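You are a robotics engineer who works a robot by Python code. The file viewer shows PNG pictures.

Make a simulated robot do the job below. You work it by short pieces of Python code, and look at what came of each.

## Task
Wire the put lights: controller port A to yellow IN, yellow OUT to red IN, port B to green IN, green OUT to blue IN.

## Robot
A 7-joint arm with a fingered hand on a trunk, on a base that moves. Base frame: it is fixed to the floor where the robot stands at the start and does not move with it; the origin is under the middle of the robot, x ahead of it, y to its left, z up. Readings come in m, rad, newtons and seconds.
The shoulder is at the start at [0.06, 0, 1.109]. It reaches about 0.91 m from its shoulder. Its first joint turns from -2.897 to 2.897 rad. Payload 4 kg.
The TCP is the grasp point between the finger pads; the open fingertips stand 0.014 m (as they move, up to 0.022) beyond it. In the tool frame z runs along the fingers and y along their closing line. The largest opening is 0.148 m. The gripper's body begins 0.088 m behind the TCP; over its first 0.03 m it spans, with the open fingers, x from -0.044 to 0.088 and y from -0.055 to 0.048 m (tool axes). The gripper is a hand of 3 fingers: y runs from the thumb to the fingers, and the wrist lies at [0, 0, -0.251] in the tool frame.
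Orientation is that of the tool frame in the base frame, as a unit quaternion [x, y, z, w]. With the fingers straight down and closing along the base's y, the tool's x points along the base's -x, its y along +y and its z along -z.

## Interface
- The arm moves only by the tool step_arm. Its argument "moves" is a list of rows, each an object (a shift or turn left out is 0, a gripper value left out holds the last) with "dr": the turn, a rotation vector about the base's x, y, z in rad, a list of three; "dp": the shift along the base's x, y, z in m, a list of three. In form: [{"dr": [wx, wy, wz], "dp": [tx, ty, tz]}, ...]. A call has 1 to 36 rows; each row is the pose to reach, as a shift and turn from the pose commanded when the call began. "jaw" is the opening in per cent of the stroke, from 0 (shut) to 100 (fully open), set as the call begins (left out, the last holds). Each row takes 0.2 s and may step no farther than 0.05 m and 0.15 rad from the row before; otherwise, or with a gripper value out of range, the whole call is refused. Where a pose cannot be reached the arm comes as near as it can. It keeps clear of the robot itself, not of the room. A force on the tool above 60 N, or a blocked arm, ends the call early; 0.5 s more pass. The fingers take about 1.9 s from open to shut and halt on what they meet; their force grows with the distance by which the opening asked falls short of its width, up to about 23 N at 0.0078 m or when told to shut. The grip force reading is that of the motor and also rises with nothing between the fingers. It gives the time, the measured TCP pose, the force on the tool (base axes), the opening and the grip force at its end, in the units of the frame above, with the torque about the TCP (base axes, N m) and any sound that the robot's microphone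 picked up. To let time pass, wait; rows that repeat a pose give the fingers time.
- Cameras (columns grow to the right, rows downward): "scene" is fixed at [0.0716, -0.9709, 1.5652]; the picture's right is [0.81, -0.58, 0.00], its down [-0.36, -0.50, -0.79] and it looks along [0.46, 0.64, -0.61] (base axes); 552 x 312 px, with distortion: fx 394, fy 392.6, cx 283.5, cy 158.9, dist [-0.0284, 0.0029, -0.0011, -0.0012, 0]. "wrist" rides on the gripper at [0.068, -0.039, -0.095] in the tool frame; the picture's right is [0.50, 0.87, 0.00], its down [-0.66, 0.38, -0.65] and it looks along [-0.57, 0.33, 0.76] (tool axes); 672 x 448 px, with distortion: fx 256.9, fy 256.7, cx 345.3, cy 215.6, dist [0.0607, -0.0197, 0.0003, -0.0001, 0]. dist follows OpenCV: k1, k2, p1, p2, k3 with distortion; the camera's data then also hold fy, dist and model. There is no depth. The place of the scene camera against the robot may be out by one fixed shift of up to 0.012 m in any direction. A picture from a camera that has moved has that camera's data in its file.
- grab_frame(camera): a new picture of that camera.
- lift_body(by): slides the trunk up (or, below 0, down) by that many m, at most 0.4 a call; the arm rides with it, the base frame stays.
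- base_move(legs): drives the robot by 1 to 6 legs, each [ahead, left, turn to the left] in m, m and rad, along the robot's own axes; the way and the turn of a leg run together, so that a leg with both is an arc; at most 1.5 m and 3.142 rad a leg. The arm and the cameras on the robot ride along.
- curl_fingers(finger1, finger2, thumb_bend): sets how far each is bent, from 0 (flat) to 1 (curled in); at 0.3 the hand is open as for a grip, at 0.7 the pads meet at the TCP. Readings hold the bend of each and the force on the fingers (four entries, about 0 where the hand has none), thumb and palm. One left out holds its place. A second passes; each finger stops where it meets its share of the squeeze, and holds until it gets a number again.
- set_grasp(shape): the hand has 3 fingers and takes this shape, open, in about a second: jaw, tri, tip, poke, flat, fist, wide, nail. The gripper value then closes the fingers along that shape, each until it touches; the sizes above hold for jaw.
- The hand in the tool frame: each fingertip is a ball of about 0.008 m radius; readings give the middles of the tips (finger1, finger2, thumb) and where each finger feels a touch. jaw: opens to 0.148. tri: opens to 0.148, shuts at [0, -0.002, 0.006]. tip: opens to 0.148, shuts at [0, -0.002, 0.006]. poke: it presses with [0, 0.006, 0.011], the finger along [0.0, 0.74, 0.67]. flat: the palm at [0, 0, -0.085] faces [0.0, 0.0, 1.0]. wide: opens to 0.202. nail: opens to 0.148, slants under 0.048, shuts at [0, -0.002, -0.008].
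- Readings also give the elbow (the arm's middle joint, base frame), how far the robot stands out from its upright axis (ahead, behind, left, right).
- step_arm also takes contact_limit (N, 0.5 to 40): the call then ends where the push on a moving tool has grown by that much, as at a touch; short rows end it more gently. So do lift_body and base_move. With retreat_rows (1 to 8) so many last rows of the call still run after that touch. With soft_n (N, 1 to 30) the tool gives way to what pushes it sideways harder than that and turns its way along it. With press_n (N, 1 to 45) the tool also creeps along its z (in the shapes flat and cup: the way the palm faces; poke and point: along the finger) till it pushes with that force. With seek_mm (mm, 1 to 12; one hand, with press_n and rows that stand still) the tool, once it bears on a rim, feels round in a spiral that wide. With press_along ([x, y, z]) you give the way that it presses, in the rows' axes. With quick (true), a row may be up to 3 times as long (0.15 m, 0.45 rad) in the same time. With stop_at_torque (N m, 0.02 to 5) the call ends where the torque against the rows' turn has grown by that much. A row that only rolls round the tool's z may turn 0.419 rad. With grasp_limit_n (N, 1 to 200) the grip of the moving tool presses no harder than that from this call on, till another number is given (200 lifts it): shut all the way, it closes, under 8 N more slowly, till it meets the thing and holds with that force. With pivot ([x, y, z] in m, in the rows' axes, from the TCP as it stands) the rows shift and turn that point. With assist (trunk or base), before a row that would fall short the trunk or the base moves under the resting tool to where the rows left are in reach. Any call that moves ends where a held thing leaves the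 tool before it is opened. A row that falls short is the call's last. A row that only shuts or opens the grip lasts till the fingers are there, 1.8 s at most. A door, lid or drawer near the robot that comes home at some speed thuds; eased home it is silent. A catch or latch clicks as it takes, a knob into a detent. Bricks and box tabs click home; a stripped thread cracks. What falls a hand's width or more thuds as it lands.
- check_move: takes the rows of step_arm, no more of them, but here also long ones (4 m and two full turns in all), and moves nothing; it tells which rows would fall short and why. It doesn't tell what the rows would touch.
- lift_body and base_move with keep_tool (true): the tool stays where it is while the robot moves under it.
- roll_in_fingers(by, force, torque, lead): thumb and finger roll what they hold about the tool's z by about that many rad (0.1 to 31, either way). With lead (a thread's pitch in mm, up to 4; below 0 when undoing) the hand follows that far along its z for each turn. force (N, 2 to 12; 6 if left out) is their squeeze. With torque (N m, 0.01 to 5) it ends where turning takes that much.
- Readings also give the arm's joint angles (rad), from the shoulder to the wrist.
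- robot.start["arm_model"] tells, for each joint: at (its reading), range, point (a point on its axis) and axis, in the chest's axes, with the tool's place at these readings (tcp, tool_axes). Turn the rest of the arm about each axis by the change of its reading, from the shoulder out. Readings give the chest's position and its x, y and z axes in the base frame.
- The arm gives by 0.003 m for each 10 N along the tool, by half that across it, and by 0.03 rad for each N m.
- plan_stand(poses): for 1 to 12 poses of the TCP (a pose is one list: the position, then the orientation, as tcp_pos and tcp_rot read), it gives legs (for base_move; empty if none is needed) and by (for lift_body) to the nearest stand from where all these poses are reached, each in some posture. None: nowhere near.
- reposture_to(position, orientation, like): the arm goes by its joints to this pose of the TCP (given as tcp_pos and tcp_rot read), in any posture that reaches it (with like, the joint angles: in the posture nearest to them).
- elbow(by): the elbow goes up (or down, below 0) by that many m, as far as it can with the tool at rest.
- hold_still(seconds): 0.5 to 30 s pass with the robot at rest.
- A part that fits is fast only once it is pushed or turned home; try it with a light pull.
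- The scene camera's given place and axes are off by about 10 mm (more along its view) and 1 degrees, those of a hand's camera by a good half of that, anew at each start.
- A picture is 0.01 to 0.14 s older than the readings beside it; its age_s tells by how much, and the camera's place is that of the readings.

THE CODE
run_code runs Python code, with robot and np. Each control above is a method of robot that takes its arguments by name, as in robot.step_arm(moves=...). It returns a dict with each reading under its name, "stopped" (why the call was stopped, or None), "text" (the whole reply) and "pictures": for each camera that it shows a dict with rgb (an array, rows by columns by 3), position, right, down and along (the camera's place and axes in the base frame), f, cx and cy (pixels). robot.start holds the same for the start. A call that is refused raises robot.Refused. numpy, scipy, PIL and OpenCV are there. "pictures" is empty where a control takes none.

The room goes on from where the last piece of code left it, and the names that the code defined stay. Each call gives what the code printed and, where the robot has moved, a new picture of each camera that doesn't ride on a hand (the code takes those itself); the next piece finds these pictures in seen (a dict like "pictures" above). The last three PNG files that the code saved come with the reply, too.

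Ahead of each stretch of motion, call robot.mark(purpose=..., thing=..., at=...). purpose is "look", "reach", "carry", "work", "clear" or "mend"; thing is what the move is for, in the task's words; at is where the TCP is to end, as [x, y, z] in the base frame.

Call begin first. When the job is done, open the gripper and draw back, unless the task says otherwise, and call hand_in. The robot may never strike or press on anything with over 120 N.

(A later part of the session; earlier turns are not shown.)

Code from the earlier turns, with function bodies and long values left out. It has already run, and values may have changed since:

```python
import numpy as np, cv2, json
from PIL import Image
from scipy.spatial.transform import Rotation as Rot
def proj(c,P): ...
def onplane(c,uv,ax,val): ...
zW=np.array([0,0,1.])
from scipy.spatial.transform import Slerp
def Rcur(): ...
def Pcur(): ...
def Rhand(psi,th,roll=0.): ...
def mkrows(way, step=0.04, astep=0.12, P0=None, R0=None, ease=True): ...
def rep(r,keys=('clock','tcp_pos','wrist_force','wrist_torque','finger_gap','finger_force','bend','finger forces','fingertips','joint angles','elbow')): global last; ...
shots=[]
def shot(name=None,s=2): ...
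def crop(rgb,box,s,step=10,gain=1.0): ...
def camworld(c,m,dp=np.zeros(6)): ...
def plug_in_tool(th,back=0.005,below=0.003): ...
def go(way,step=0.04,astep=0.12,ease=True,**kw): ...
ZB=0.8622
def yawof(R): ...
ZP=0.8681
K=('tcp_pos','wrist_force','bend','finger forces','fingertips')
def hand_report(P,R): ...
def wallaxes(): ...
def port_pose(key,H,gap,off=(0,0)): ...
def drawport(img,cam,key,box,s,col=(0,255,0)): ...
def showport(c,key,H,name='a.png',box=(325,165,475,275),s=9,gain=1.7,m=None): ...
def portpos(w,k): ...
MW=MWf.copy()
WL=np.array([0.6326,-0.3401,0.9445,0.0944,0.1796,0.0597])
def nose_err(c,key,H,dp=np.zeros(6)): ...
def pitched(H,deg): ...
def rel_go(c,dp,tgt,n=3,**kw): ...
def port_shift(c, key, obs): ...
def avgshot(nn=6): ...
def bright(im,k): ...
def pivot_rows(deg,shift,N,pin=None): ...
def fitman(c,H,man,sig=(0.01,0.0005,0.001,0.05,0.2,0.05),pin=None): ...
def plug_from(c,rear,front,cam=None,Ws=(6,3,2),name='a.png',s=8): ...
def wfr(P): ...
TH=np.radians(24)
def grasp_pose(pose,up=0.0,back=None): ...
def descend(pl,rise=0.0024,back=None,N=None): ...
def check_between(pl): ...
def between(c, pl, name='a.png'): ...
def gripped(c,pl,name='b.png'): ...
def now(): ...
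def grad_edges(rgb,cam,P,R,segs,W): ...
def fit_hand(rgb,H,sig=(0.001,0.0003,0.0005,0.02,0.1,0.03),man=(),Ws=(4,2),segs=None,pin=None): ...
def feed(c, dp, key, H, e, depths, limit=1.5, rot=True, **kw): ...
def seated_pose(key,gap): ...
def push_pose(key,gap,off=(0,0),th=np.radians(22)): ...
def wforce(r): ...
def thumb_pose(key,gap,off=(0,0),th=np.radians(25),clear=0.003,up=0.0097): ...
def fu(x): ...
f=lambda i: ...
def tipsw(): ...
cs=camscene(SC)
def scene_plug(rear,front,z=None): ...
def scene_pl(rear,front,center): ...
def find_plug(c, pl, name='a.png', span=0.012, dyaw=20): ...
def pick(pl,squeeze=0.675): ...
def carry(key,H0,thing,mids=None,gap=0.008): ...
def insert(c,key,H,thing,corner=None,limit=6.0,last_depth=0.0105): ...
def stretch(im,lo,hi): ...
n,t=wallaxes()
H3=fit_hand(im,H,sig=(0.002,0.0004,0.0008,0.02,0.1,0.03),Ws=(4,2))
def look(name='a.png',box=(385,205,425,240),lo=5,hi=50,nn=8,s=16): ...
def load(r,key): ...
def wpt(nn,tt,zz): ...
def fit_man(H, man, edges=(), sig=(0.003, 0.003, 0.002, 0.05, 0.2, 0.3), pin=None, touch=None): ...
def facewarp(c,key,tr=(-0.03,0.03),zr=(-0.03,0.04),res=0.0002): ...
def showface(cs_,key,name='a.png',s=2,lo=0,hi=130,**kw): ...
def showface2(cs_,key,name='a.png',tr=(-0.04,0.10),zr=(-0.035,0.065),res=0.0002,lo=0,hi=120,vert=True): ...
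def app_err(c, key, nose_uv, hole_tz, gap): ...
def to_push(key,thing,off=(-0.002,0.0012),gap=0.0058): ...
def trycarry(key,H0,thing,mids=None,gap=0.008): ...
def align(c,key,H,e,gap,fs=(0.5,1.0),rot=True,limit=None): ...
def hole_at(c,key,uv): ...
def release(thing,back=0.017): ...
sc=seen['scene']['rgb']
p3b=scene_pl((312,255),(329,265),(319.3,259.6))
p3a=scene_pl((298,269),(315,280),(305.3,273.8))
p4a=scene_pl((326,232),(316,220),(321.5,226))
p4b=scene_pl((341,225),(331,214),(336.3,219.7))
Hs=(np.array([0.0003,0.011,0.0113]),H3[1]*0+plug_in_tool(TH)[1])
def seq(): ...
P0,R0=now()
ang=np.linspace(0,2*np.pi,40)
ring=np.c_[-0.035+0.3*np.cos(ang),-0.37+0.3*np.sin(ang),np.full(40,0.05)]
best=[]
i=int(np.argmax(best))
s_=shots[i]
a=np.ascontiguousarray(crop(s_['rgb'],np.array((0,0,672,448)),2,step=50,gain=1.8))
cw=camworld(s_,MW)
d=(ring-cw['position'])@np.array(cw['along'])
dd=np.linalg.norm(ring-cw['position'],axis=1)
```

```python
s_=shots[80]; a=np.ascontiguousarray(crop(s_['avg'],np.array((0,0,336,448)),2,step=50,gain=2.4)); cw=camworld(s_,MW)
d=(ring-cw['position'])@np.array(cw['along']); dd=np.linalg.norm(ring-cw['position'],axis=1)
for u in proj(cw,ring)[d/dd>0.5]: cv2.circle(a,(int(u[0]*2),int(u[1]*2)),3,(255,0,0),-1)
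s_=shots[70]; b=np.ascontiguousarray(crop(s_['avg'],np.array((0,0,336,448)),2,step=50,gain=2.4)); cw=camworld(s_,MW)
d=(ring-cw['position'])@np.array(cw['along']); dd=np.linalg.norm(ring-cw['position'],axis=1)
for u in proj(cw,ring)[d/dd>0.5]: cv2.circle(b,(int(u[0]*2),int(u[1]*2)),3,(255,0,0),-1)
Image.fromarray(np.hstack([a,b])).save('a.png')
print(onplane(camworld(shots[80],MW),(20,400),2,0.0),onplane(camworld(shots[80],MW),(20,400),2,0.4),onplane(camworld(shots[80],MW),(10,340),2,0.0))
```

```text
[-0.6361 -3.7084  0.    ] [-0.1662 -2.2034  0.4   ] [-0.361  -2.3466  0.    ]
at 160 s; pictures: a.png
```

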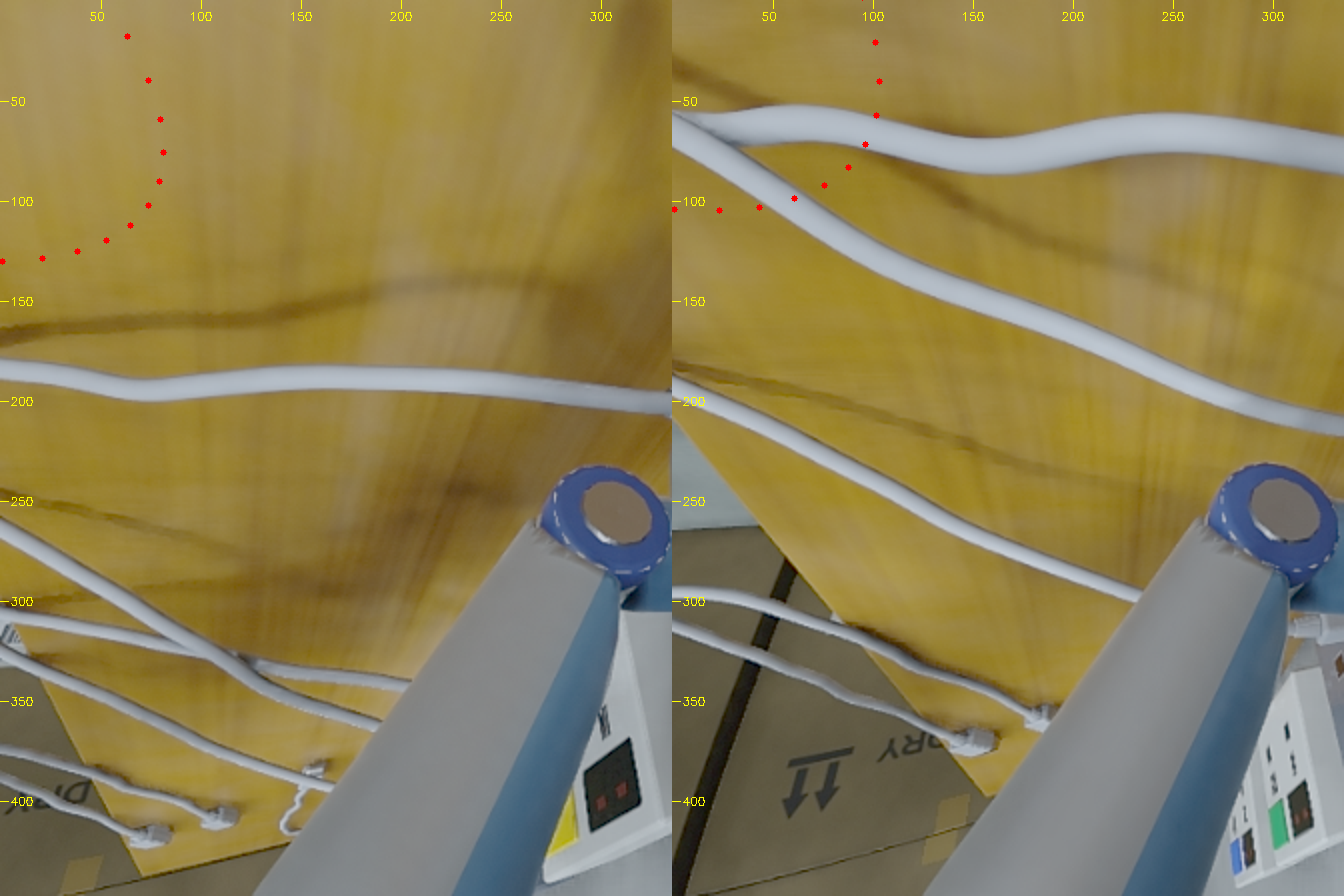

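```python
cw=camworld(shots[70],MW)
for uv in ((2,264),(42,262)): p=onplane(cw,uv,2,0.0); print(p,wfr(p))
```

```text
[-0.4643 -1.4952  0.    ] [-0.9814 -1.2833  0.    ]
[-0.3362 -1.5111  0.    ] [-0.8524 -1.2869  0.    ]
at 160 s; pictures: none, as the robot has not moved
```

```python
P0,R0=now(); Rm=Rhand(-WL[3]-np.radians(15),np.radians(29))
way=[(P0+zW*0.025-n*0.010,Slerp([0,1],Rot.from_matrix([R0,Rm]))(0.1).as_matrix()),(wpt(-0.105,0.325,0.988),Rm)]
robot.mark(purpose='clear',thing='plug in red IN',at=way[-1][0].tolist())
r=go(way,step=0.03,astep=0.11)
robot.mark(purpose='reach',thing='plug of the cable for port B',at=grasp_pose(p3b)[0].tolist())
d=-t*0.37
r=rep(robot.base_move(legs=[[float(d[0]),float(d[1]),0.0]]),K+('robot x, y, heading','chest position'))
print(wfr(Pcur()))
c=shot('w.png')
```

```text
stopped: None
  clock 161.4
  tcp_pos [0.5592, 0.0212, 0.9883]
  wrist_force [0.1, -0.9, -0.2]
  wrist_torque [0.01, -0.02, 0.03]
  finger forces [0.1, 0.0, 0.0, 0.1, 0.0, 0.1]
  fingertips [[0.0221, 0.0126, 0.0065], [-0.0208, 0.0126, 0.0056], [-0.0002, 0.0276, -0.038]]
  joint angles [-2.379, -0.632, -1.967, 2.065, -1.382, 0.848, 1.587]
  > joints allow a turn about the tool's z of: [1.571, -4.538]
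  wrist(wall frame) [-0.206   0.3537  1.2074] elbow [-0.3962  0.1488  1.3742]
  rows 4 off by mm [-1.6775 -1.0301  0.8392] deg [-0.1905 -0.2053 -0.1898]
stopped: None
  tcp_pos [0.5253, -0.3466, 0.9873]
  wrist_force [0.0, 1.4, 0.3]
  bend [0.61, 0.61, 0.99]
  finger forces [0.0, 0.0, 0.0, 0.1, 0.1, 0.1]
  fingertips [[0.0221, 0.0126, 0.0065], [-0.021, 0.0133, 0.006], [-0.0002, 0.0276, -0.038]]
  robot x, y, heading [-0.0298, -0.3681, -0.002]
  chest position [-0.0339, -0.3702, 1.109]
  wrist(wall frame) [-0.2037 -0.0173  1.2058] elbow [-0.3936 -0.223   1.3718]
[-0.1054 -0.0458  0.9873]
shot 87
at 164 s; pictures: scene, w.png
```

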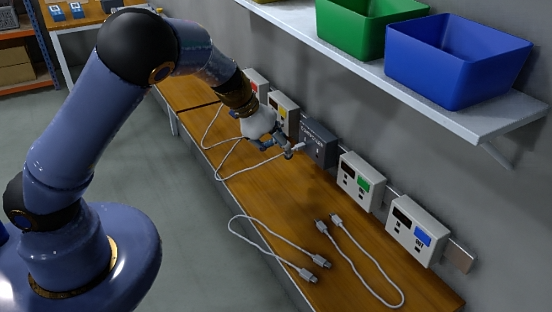

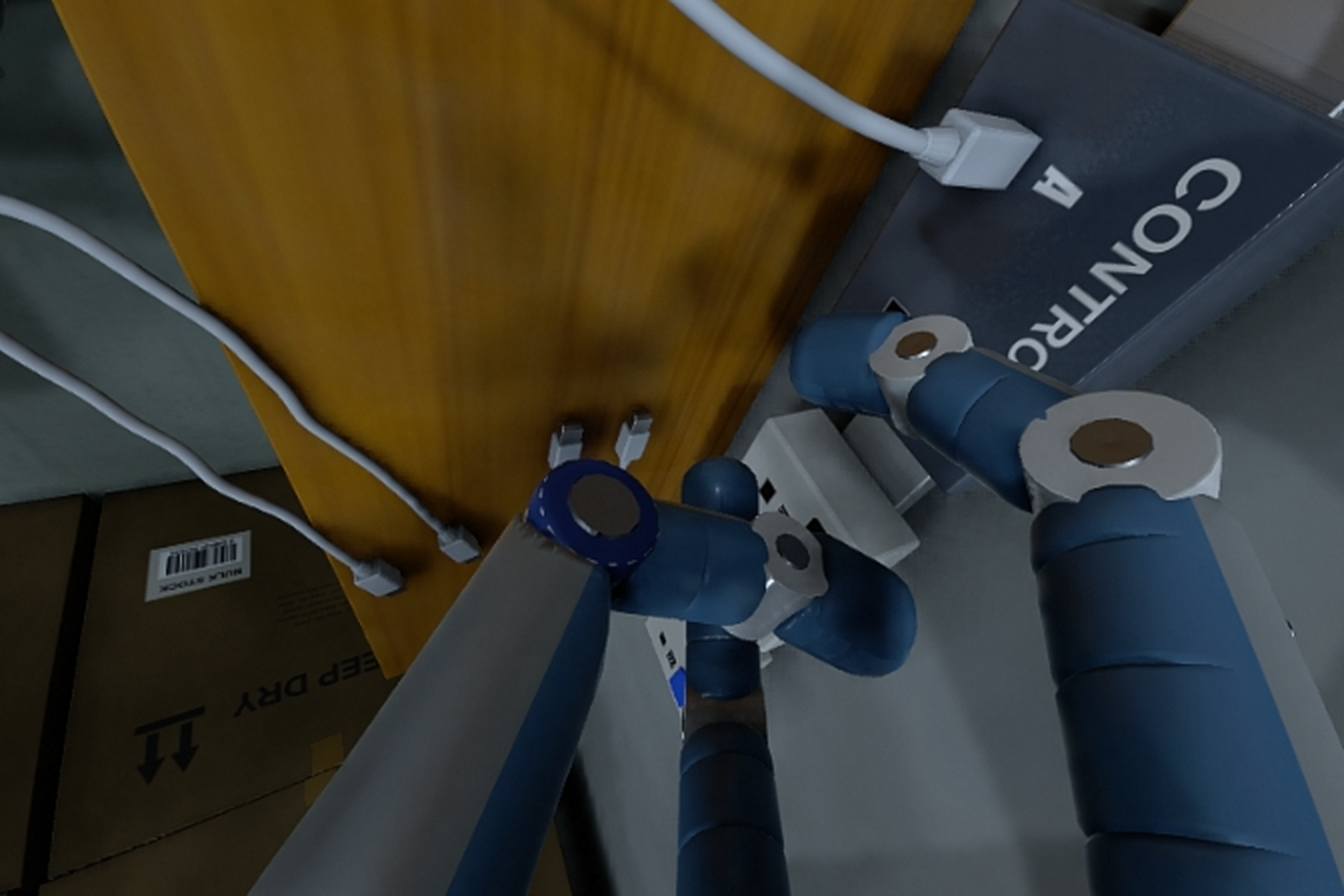

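```python
c['avg']=avgshot(6); c['rgb']=c['avg'].astype(np.uint8)
showport(c,['A','B','gIN','gOUT','bIN'],None,box=(310,40,560,340),s=4,gain=1.9)
cw=camworld(c,MW)
for nm,uv in (('p3b',(229.5,271.5)),('p3a',(188,288.5))): print(nm,wfr(onplane(cw,uv,2,ZP+0.002)))
```

```text
frame diff 4.632789248511905
p3b [-0.1473 -0.2952  0.8701]
p3a [-0.1943 -0.3116  0.8701]
at 164 s; pictures: a.png
```

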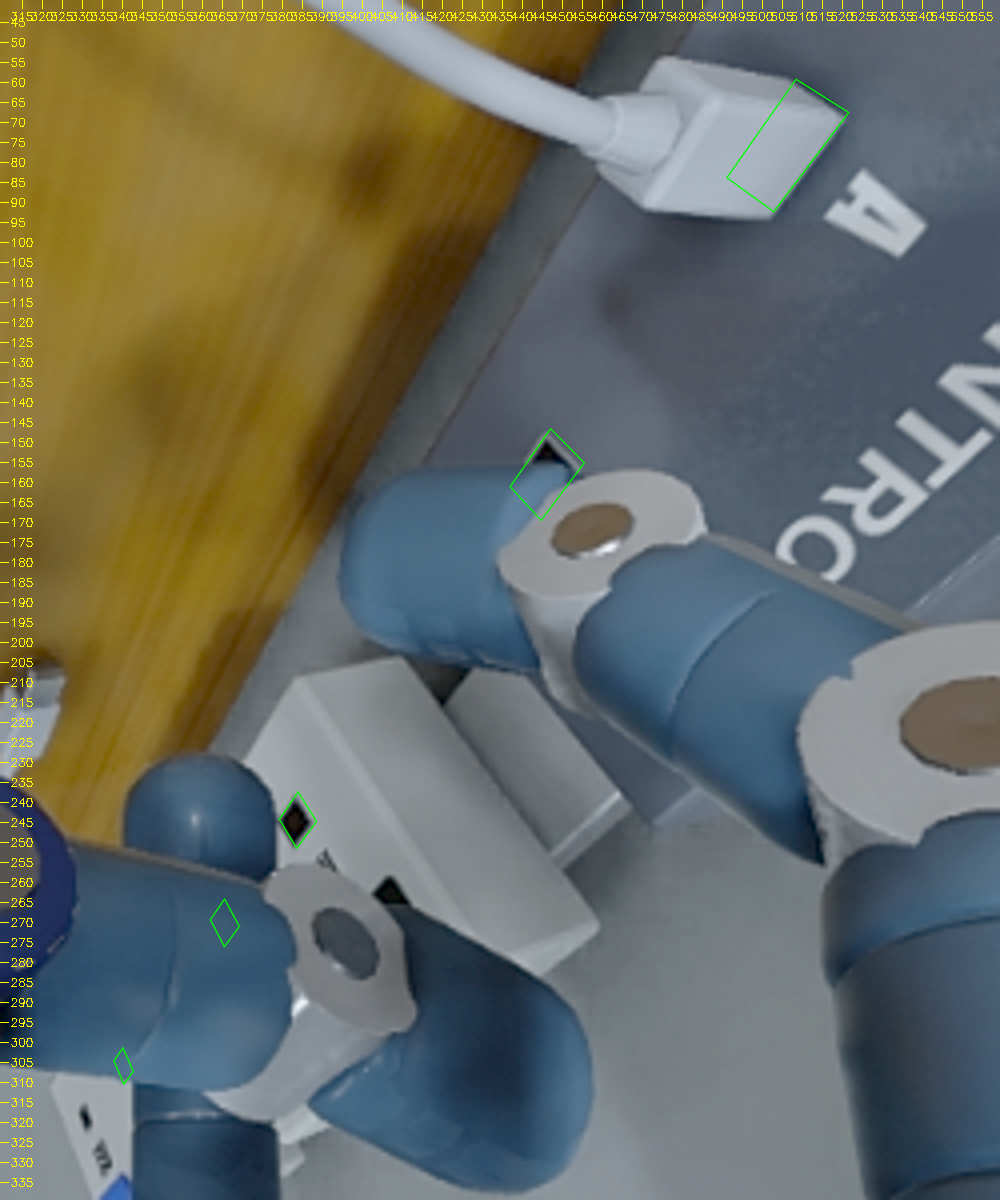

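```python
P0,R0=now(); Pg,Rg=grasp_pose(p3b,up=0.028); sl=Slerp([0,1],Rot.from_matrix([R0,Rg]))
way=[(wpt(-0.145,-0.205,0.948),sl(0.75).as_matrix()),(Pg,Rg)]
rows=mkrows(way,0.035,0.11,P0,R0); ck=robot.check_move(moves=rows)['text']; print(len(rows),ck)
if ck.startswith('every row'):
    r=go(way,step=0.035,astep=0.11)
    c=shot('w.png'); p3b=find_plug(c,p3b)
```

```text
9 every row is in reach
fingertips at the last pose, as now bent (base frame): [[0.48, -0.581, 0.901], [0.438, -0.594, 0.901], [0.457, -0.584, 0.947]]
stopped: None
  clock 166.4
  tcp_pos [0.4561, -0.5716, 0.9034]
  wrist_force [0.1, -0.3, -0.7]
  wrist_torque [-0.01, 0.02, 0.01]
  finger forces [0.0, 0.1, 0.0, 0.0, 0.0, 0.1]
  fingertips [[0.0221, 0.0126, 0.0065], [-0.0212, 0.012, 0.0056], [-0.0002, 0.0276, -0.038]]
  joint angles [-2.159, -0.764, -2.22, 2.012, -1.375, 0.951, 2.061]
  > joints allow a turn about the tool's z of: [1.047, -5.061]
  wrist(wall frame) [-0.1721 -0.186   1.1313] elbow [-0.4014 -0.2931  1.3361]
  rows 9 off by mm [1.1259 1.5769 2.3859] deg [0.0327 0.0149 0.1167]
shot 88
edges 23 rms px 0.42 shift mm [ 0.4983 -0.1737  0.0145] turn deg [-0.0014 -0.0027 -0.0818]
plug [ 0.4586 -0.5948  0.8681 -1.2785] yaw -73.25299222689421 [-0.1482 -0.2992  0.8681] moved from guess [-1.522  -3.5273]
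at 166 s; pictures: scene, w.png, a.png
```

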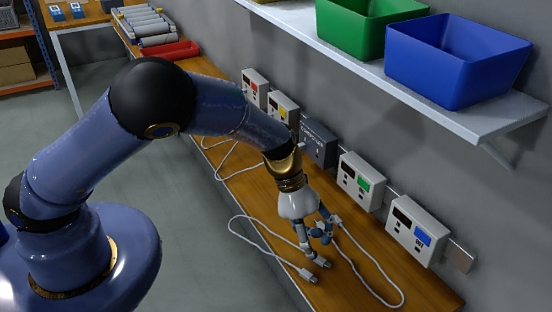

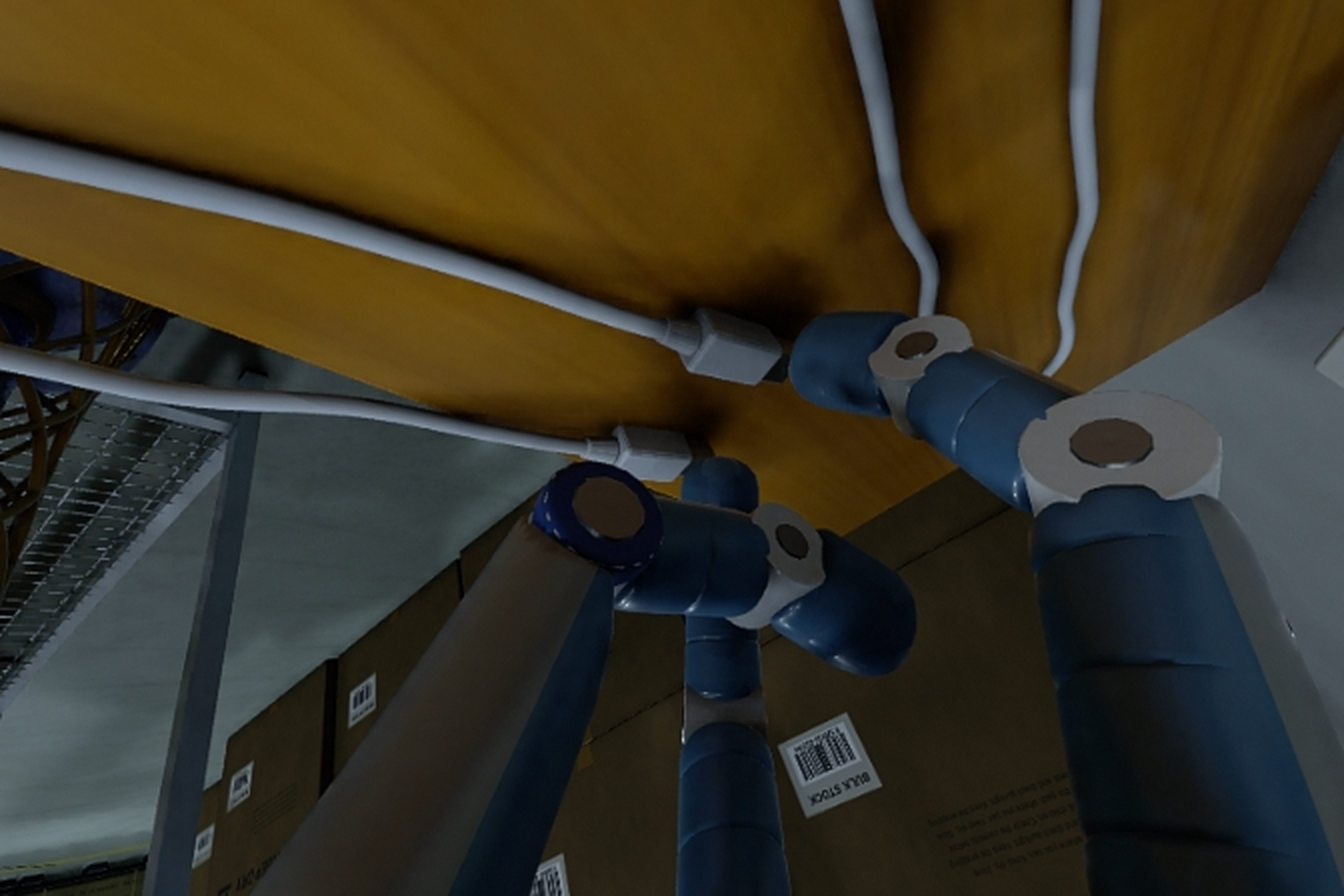

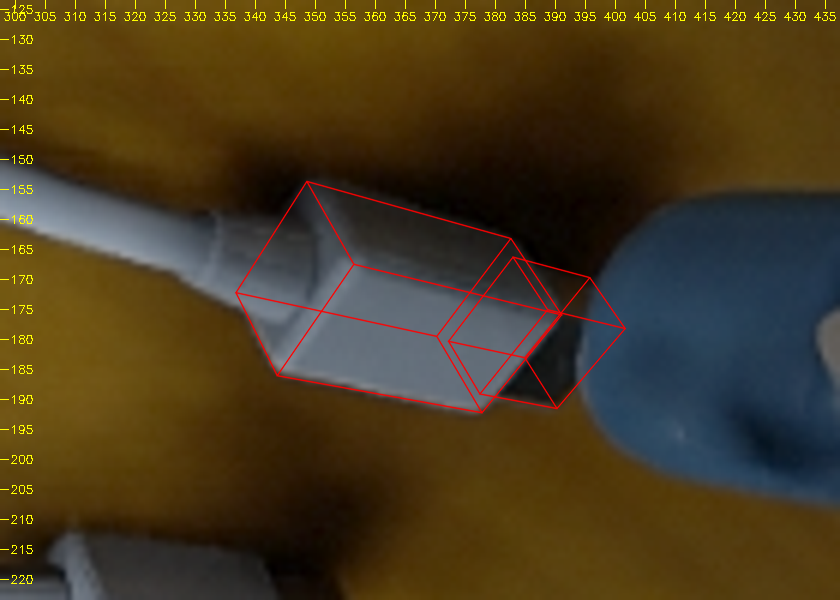

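```python
H0=pick(p3b)
```

```text
stopped: None
  tcp_pos [0.4518, -0.5786, 0.8724]
  wrist_force [0.5, -0.3, 0.7]
  bend [0.61, 0.61, 1.0]
  finger forces [0.0, 0.0, 0.1, 0.0, 0.0, 0.0]
  fingertips [[0.0221, 0.0126, 0.0065], [-0.0219, 0.0115, 0.0062], [-0.0002, 0.0276, -0.038]]
  > joints allow a turn about the tool's z of: [0.873, -5.061]
  > a touch in row 6; it went on from row 12
  wrist(wall frame) [-0.1757 -0.1918  1.1021] elbow [-0.3922 -0.3126  1.3131]
at [ 0.4513 -0.5782  0.8742] off grasp mm [-1.9545 -1.0343  0.8114]
shot 89
edges 22 rms px 0.39 shift mm [-2.1844 -0.2987  0.1432] turn deg [ 0.0021 -0.1613 -1.4061]
in hand: centre [0.0021 0.0133 0.0114] pinch in plug [-0.0078 -0.0023  0.0024] roll,pitch,yaw deg [-0.0201 -0.2279 -1.516 ]
off [1.7202 2.3529 0.    ]
stopped: None
  tcp_pos [0.4544, -0.5763, 0.8736]
  wrist_force [-0.7, -0.7, -0.1]
  bend [0.61, 0.61, 1.0]
  finger forces [0.1, 0.1, 0.1, 0.0, 0.0, 0.0]
  fingertips [[0.0221, 0.0126, 0.0065], [-0.0219, 0.0115, 0.0062], [-0.0002, 0.0276, -0.038]]
  > joints allow a turn about the tool's z of: [0.873, -5.061]
  wrist(wall frame) [-0.1751 -0.1892  1.1025] elbow [-0.3911 -0.3115  1.3132]
stopped: None
  tcp_pos [0.4533, -0.5761, 0.8741]
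  wrist_force [-0.3, -0.7, 2.5]
  bend [0.66, 0.67, 1.0]
  finger forces [9.5, 7.9, 0.0, 0.1, 0.0, 0.0]
  fingertips [[0.0134, 0.0066, 0.0073], [-0.0121, 0.0036, 0.007], [-0.0002, 0.0276, -0.038]]
  > mean force: [0.16, -0.46, 1.52]
  > touch: [[0.0099, 0.005, 0.0092], [-0.0074, 0.0054, 0.0071], -]
  wrist(wall frame) [-0.1754 -0.1898  1.1032] elbow [-0.3917 -0.3115  1.3137]
shot 90
res [-0.1  0.5  1.   1.6  1.6  0.9 -0.1 -0.2 -0.2 -0.3 -0.3 -0.2 -0.1 -0.2 -0.1 -0.2 -0.2 -0.2 -0.3 -0.4 -0.3]
in hand: centre [-0.0003  0.0108  0.0105] pinch in plug [-0.0053 -0.0004  0.0025] roll,pitch,yaw deg [-0.0534 -0.1636 -7.4591]
nose corner px [402.9032 227.0193]
at 171 s; pictures: scene, a.png
```

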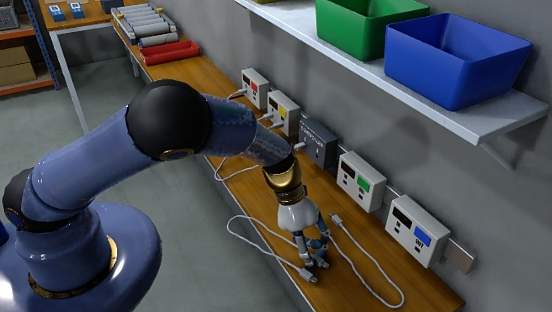

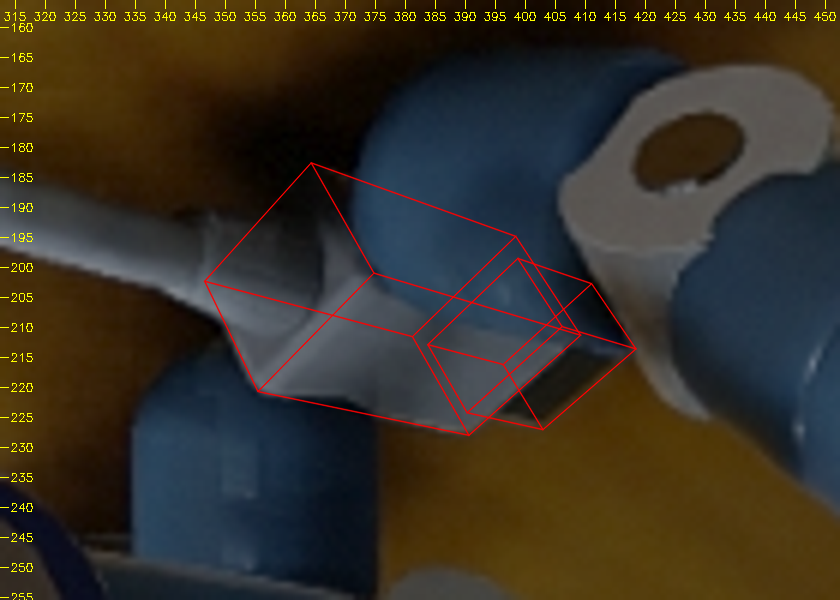

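```python
P0,R0=now()
mids=[(P0+zW*0.016+n*0.004,0.03),(wpt(-0.108,-0.252,0.915),0.25),(wpt(-0.068,-0.175,0.938),0.6),(wpt(-0.057,-0.10,0.948),0.9)]
c,H,im=trycarry('B',H0,'plug to controller port B',mids=mids); c['avg']=im
showface([c],'B',name='b.png',tr=(-0.03,0.03))
```

```text
13 every row is in reach
fingertips at the last pose, as now bent (base frame): [[0.589, -0.355, 0.945], [0.59, -0.381, 0.945], [0.595, -0.368, 0.994]]
stopped: None
  clock 174.7
  tcp_pos [0.582, -0.3664, 0.9464]
  wrist_force [-0.5, 0.4, 0.0]
  wrist_torque [-0.01, -0.02, -0.03]
  finger forces [8.0, 7.9, 0.1, 0.0, 0.1, 0.0]
  fingertips [[0.0122, 0.0072, 0.0054], [-0.0132, 0.0074, 0.0065], [-0.0002, 0.0276, -0.038]]
  joint angles [-2.316, -1.019, -1.871, 1.756, -1.306, 0.97, 0.845]
  > touch: [[0.0061, 0.0079, 0.0063], [-0.0092, 0.0069, 0.0058], -]
  > joints allow a turn about the tool's z of: [2.443, -3.84]
  wrist(wall frame) [-0.1107 -0.0758  1.1837] elbow [-0.34   -0.2867  1.2779]
  rows 13 off by mm [ 0.705   1.0679 -2.9607] deg [ 0.1726  0.0559 -0.4716]
shot 91
frame diff 4.919176720167234
res [ 0.   0.3  0.6  0.9  0.5 -0.  -0.  -0.3 -0.1  0.1  0.1  0.4  0.  -0.2 -0.2  0.   0.   0.  -0.1  0.   0.7 -0.5 -0.5 -0.2  1.4  1.1]
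in hand: centre [-0.0005  0.0122  0.0094] pinch in plug [-0.0061  0.0004  0.0012] roll,pitch,yaw deg [-0.2024 -2.3544 -0.7296]
nose corner px [409.9904 227.697 ]
nose - port (n,t,z) mm [-9.1073  3.6359 -4.1026]  plug roll,pitch,yaw deg [0.3922 2.3933 6.2774]
at 175 s; pictures: scene, w.png, a.png, b.png
```

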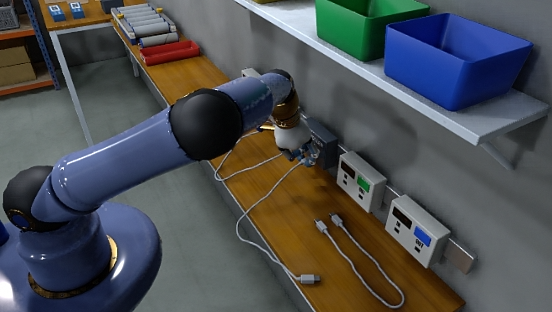

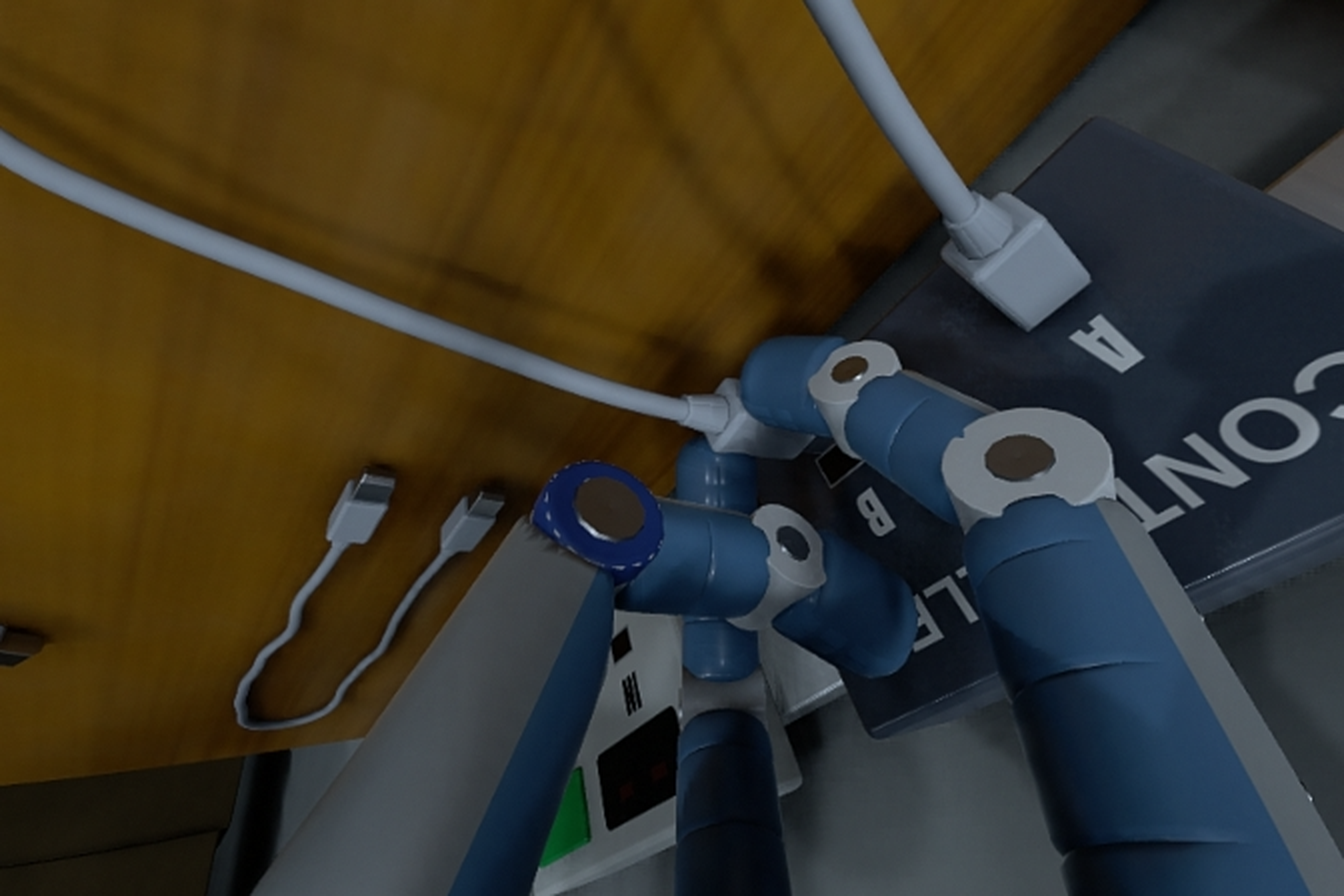

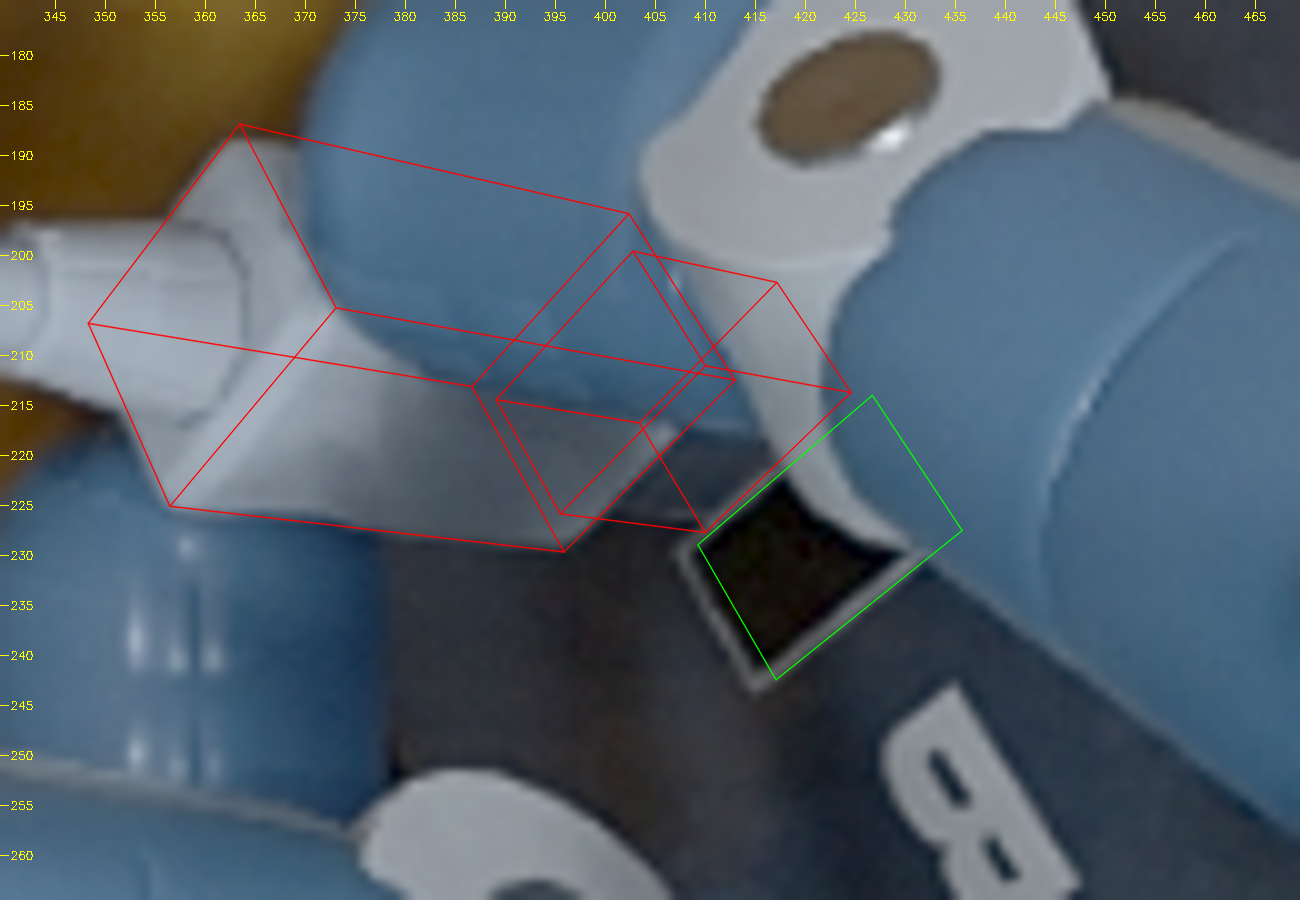

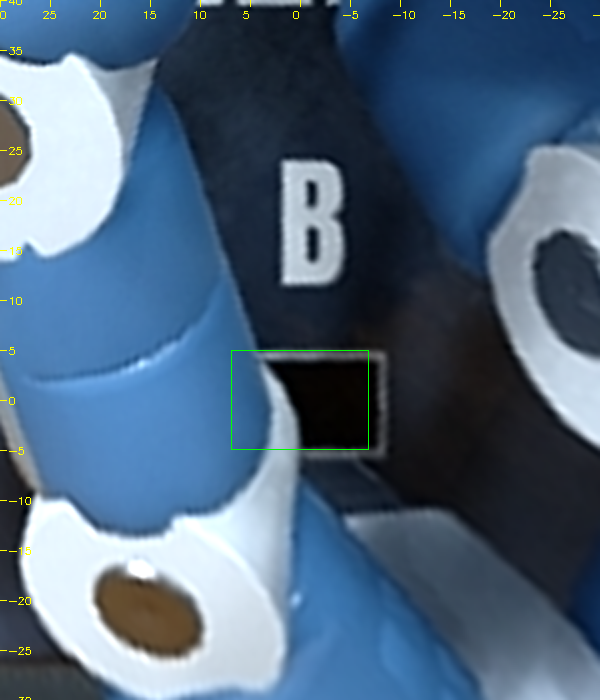

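```python
e=app_err(c,'B',(409.7,227.4),(-7.8,4.0),8.3)
align(c,'B',H,e,0.0026)
c=look(box=(385,205,430,240),lo=3,hi=60,s=14); nose_err(c,'B',H)
showface([c],'B',name='b.png',tr=(-0.025,0.01),zr=(-0.012,0.027),s=5,lo=0,hi=60)
```

```text
apparent [ 1.6899 -9.526 ] slope [0.4642 0.6151] gap 8.3 -> error t,z [ 4.8925 -3.9207]
stopped: None
  tcp_pos [0.5874, -0.3678, 0.9509]
  wrist_force [0.1, 0.5, -0.3]
  bend [0.67, 0.65, 1.0]
  finger forces [8.1, 8.0, 0.1, 0.0, 0.0, 0.0]
  fingertips [[0.0118, 0.0057, 0.0061], [-0.0132, 0.0074, 0.0065], [-0.0002, 0.0276, -0.038]]
  > touch: [[0.0066, 0.0074, 0.0059], [-0.0095, 0.0067, 0.0054], -]
  > joints allow a turn about the tool's z of: [2.269, -4.014]
  wrist(wall frame) [-0.1158 -0.0645  1.1836] elbow [-0.34   -0.2758  1.2885]
  force n,t,z [ 0.1  0.5 -0.3]
shot 92
frame diff 2.5887963258219955
nose - port (n,t,z) mm [-2.4336 -2.1061  1.9216]  plug roll,pitch,yaw deg [-0.1835 -0.1361 -0.1569]
at 176 s; pictures: scene, a.png, b.png
```

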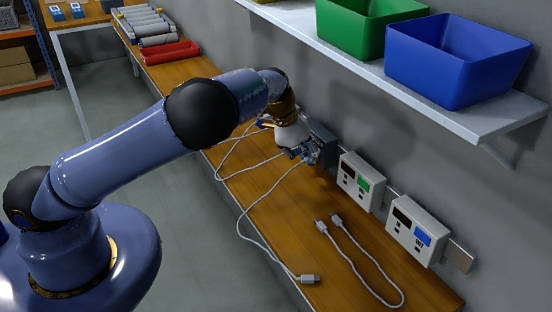

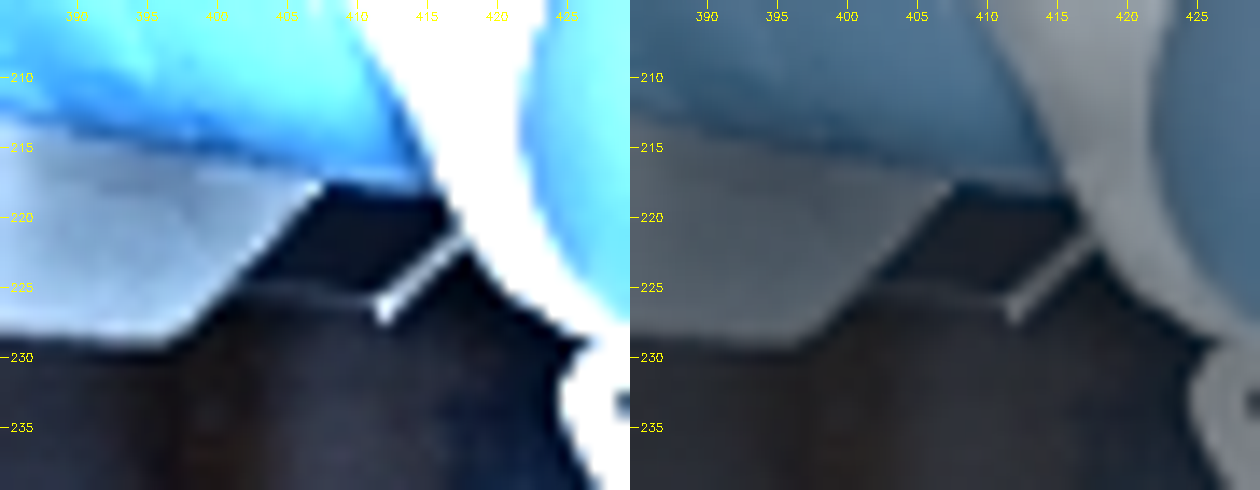

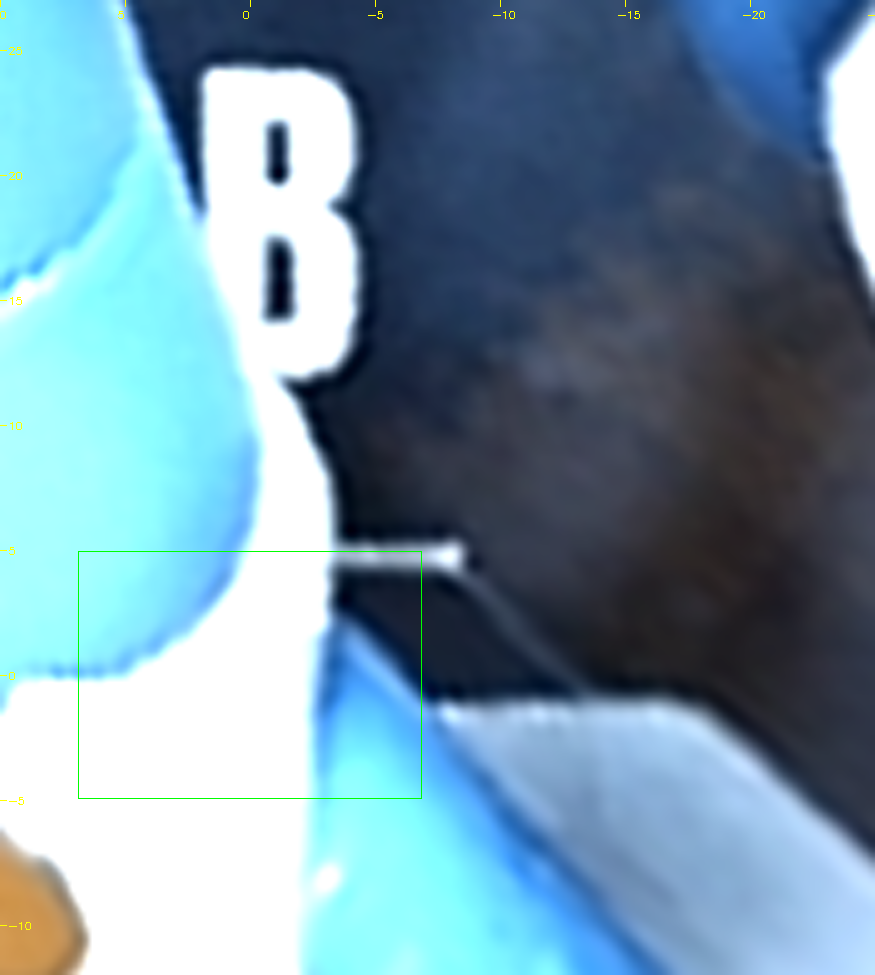

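```python
e=app_err(c,'B',(410.8,226.3),(-7.9,4.4),1.9)
robot.mark(purpose='work',thing='plug into controller port B',at=(Pcur()+n*0.0075).tolist())
b=-t*e[1]-zW*e[2]
rows=[{'dp':(b+n*d).tolist()} for d in (0.0,0.0012,0.0026,0.004,0.0054)]
r=rep(robot.step_arm(moves=rows,contact_limit=2.8),K); wforce(r)
c=look(box=(380,205,425,240),lo=3,hi=50,s=14); nose_err(c,'B',H)
showface([c],'B',name='b.png',tr=(-0.025,0.01),zr=(-0.012,0.027),s=5,lo=0,hi=60)
```

```text
apparent [-0.616 -0.176] slope [0.5917 0.5854] gap 1.9 -> error t,z [-0.1417  1.4363]
stopped: None
  tcp_pos [0.59, -0.3701, 0.949]
  wrist_force [-3.7, 0.6, 0.8]
  bend [0.68, 0.65, 1.0]
  finger forces [8.2, 8.2, 0.0, 0.0, 0.0, 0.0]
  fingertips [[0.0111, 0.0051, 0.0063], [-0.0154, 0.0074, 0.006], [-0.0002, 0.0276, -0.038]]
  > touch: [[0.006, 0.006, 0.0062], [-0.0089, 0.0064, 0.0053], -]
  > joints allow a turn about the tool's z of: [2.269, -4.014]
  wrist(wall frame) [-0.1122 -0.066   1.182 ] elbow [-0.3384 -0.2758  1.2858]
  force n,t,z [-3.7  0.2  0.8]
shot 93
frame diff 5.287072836947279
nose - port (n,t,z) mm [ 0.2393 -3.0955 -0.4841]  plug roll,pitch,yaw deg [-0.1957 -0.0745 -0.1187]
at 177 s; pictures: scene, a.png, b.png
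```

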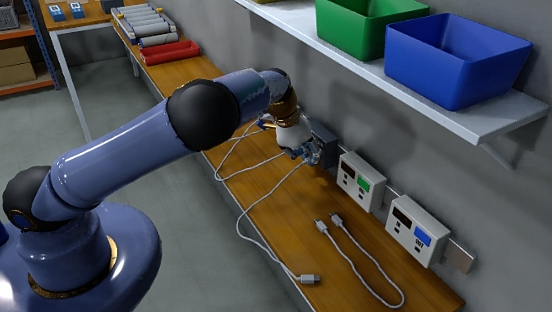

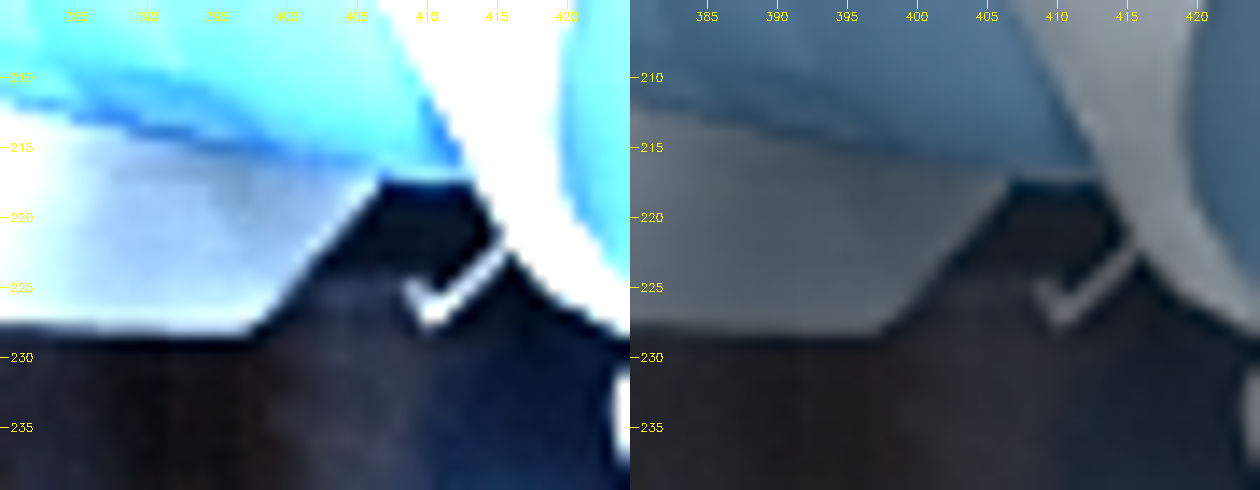

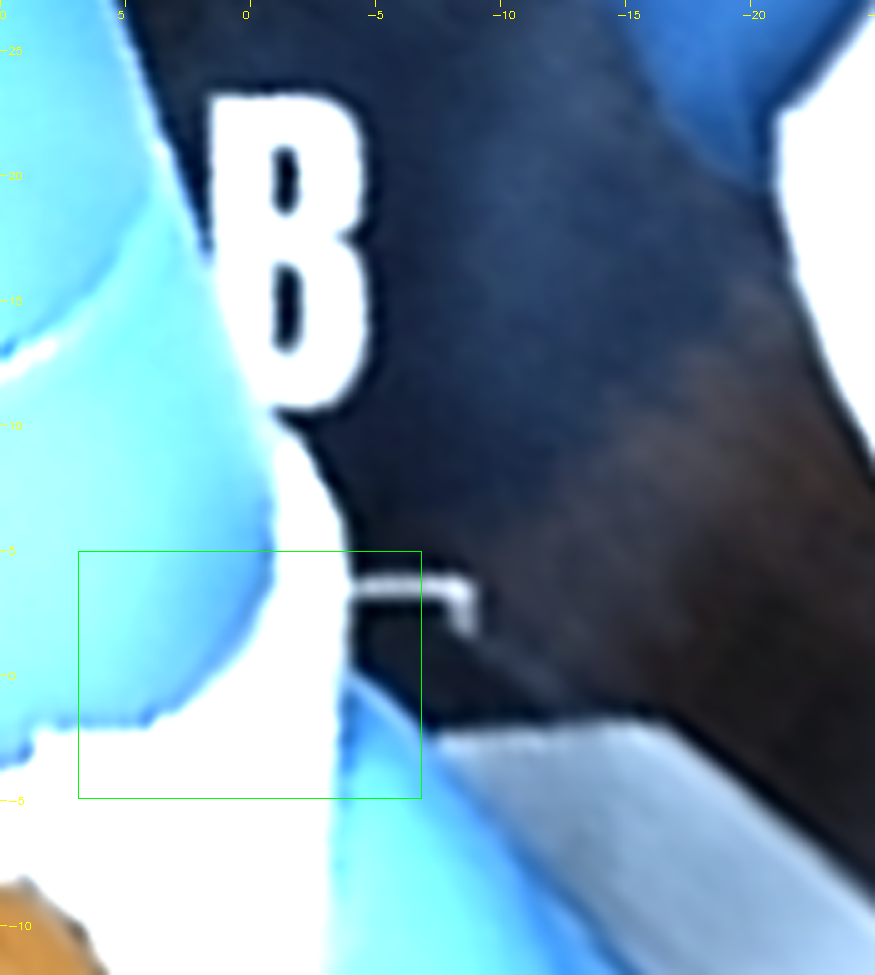

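```python
rows=[{'dp':(n*d+t*min(0.0012,d*0.6)).tolist()} for d in (0.0015,0.003,0.0045,0.006)]
r=rep(robot.step_arm(moves=rows,contact_limit=3.0),K); wforce(r); tipsw()
c=look(box=(380,205,425,240),lo=3,hi=50,s=14)
```

```text
stopped: None
  tcp_pos [0.5959, -0.3689, 0.9492]
  wrist_force [-4.7, 0.0, 0.6]
  bend [0.69, 0.66, 1.0]
  finger forces [8.4, 8.8, 0.0, 0.0, 0.0, 0.0]
  fingertips [[0.0114, 0.0047, 0.0053], [-0.0152, 0.0044, 0.0057], [-0.0002, 0.0276, -0.038]]
  > touch: [[0.0046, 0.0046, 0.0061], [-0.0101, 0.0045, 0.006], -]
  > joints allow a turn about the tool's z of: [2.269, -4.014]
  wrist(wall frame) [-0.1064 -0.0643  1.1824] elbow [-0.335  -0.273   1.2832]
  force n,t,z [-4.7 -0.4  0.6]
tips mid [-0.0268 -0.0624  0.0016]
shot 94
frame diff 9.267767458545919
at 178 s; pictures: scene, a.png
```

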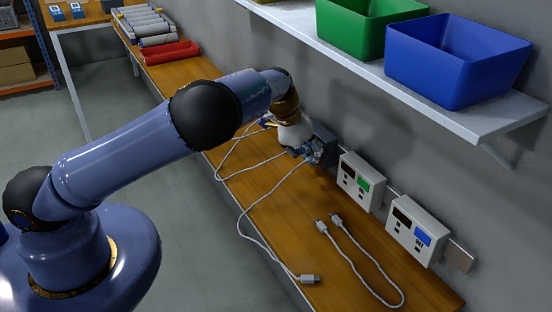

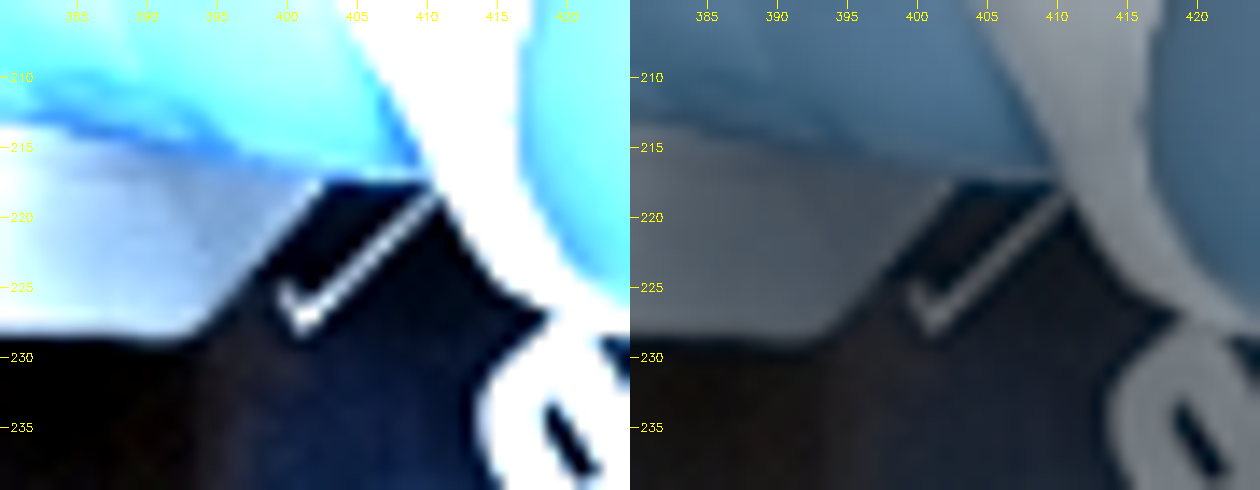

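```python
c=to_push('B','push plug home in controller port B',off=(-0.002,0.0004),gap=0.0066)
print(wfr(Pcur()))
```

```text
stopped: None
  tcp_pos [0.5971, -0.3685, 0.9483]
  wrist_force [0.6, 0.4, -0.1]
  bend [0.62, 0.62, 0.99]
  finger forces [0.0, 0.0, 0.0, 0.1, 0.1, 0.0]
  fingertips [[0.0201, 0.0109, 0.0058], [-0.0201, 0.0121, 0.0058], [-0.0002, 0.0276, -0.038]]
  > mean force: [-0.95, -0.22, 0.08]
  wrist(wall frame) [-0.1051 -0.0642  1.1822] elbow [-0.334  -0.2727  1.2827]
stopped: None
  clock 180.4
  tcp_pos [0.579, -0.3682, 0.9471]
  wrist_force [-0.3, 0.6, -0.4]
  wrist_torque [0.01, -0.03, -0.03]
  finger forces [0.0, 0.0, 0.0, 0.0, 0.0, 0.1]
  fingertips [[0.0201, 0.0109, 0.0058], [-0.0201, 0.0121, 0.0058], [-0.0002, 0.0276, -0.038]]
  joint angles [-2.297, -0.89, -1.957, 1.993, -1.684, 0.778, 1.375]
  > joints allow a turn about the tool's z of: [1.745, -4.363]
  wrist(wall frame) [-0.1672 -0.0644  1.1586] elbow [-0.3601 -0.2771  1.3118]
  rows 3 off by mm [-0.2273  0.1344 -0.2128] deg [-0.0088  0.1338  0.1611]
  force n,t,z [-0.4  0.6 -0.4]
shot 95
frame diff 5.365861057964852
[-0.0499 -0.0622  0.9471]
at 180 s; pictures: scene, a.png
```

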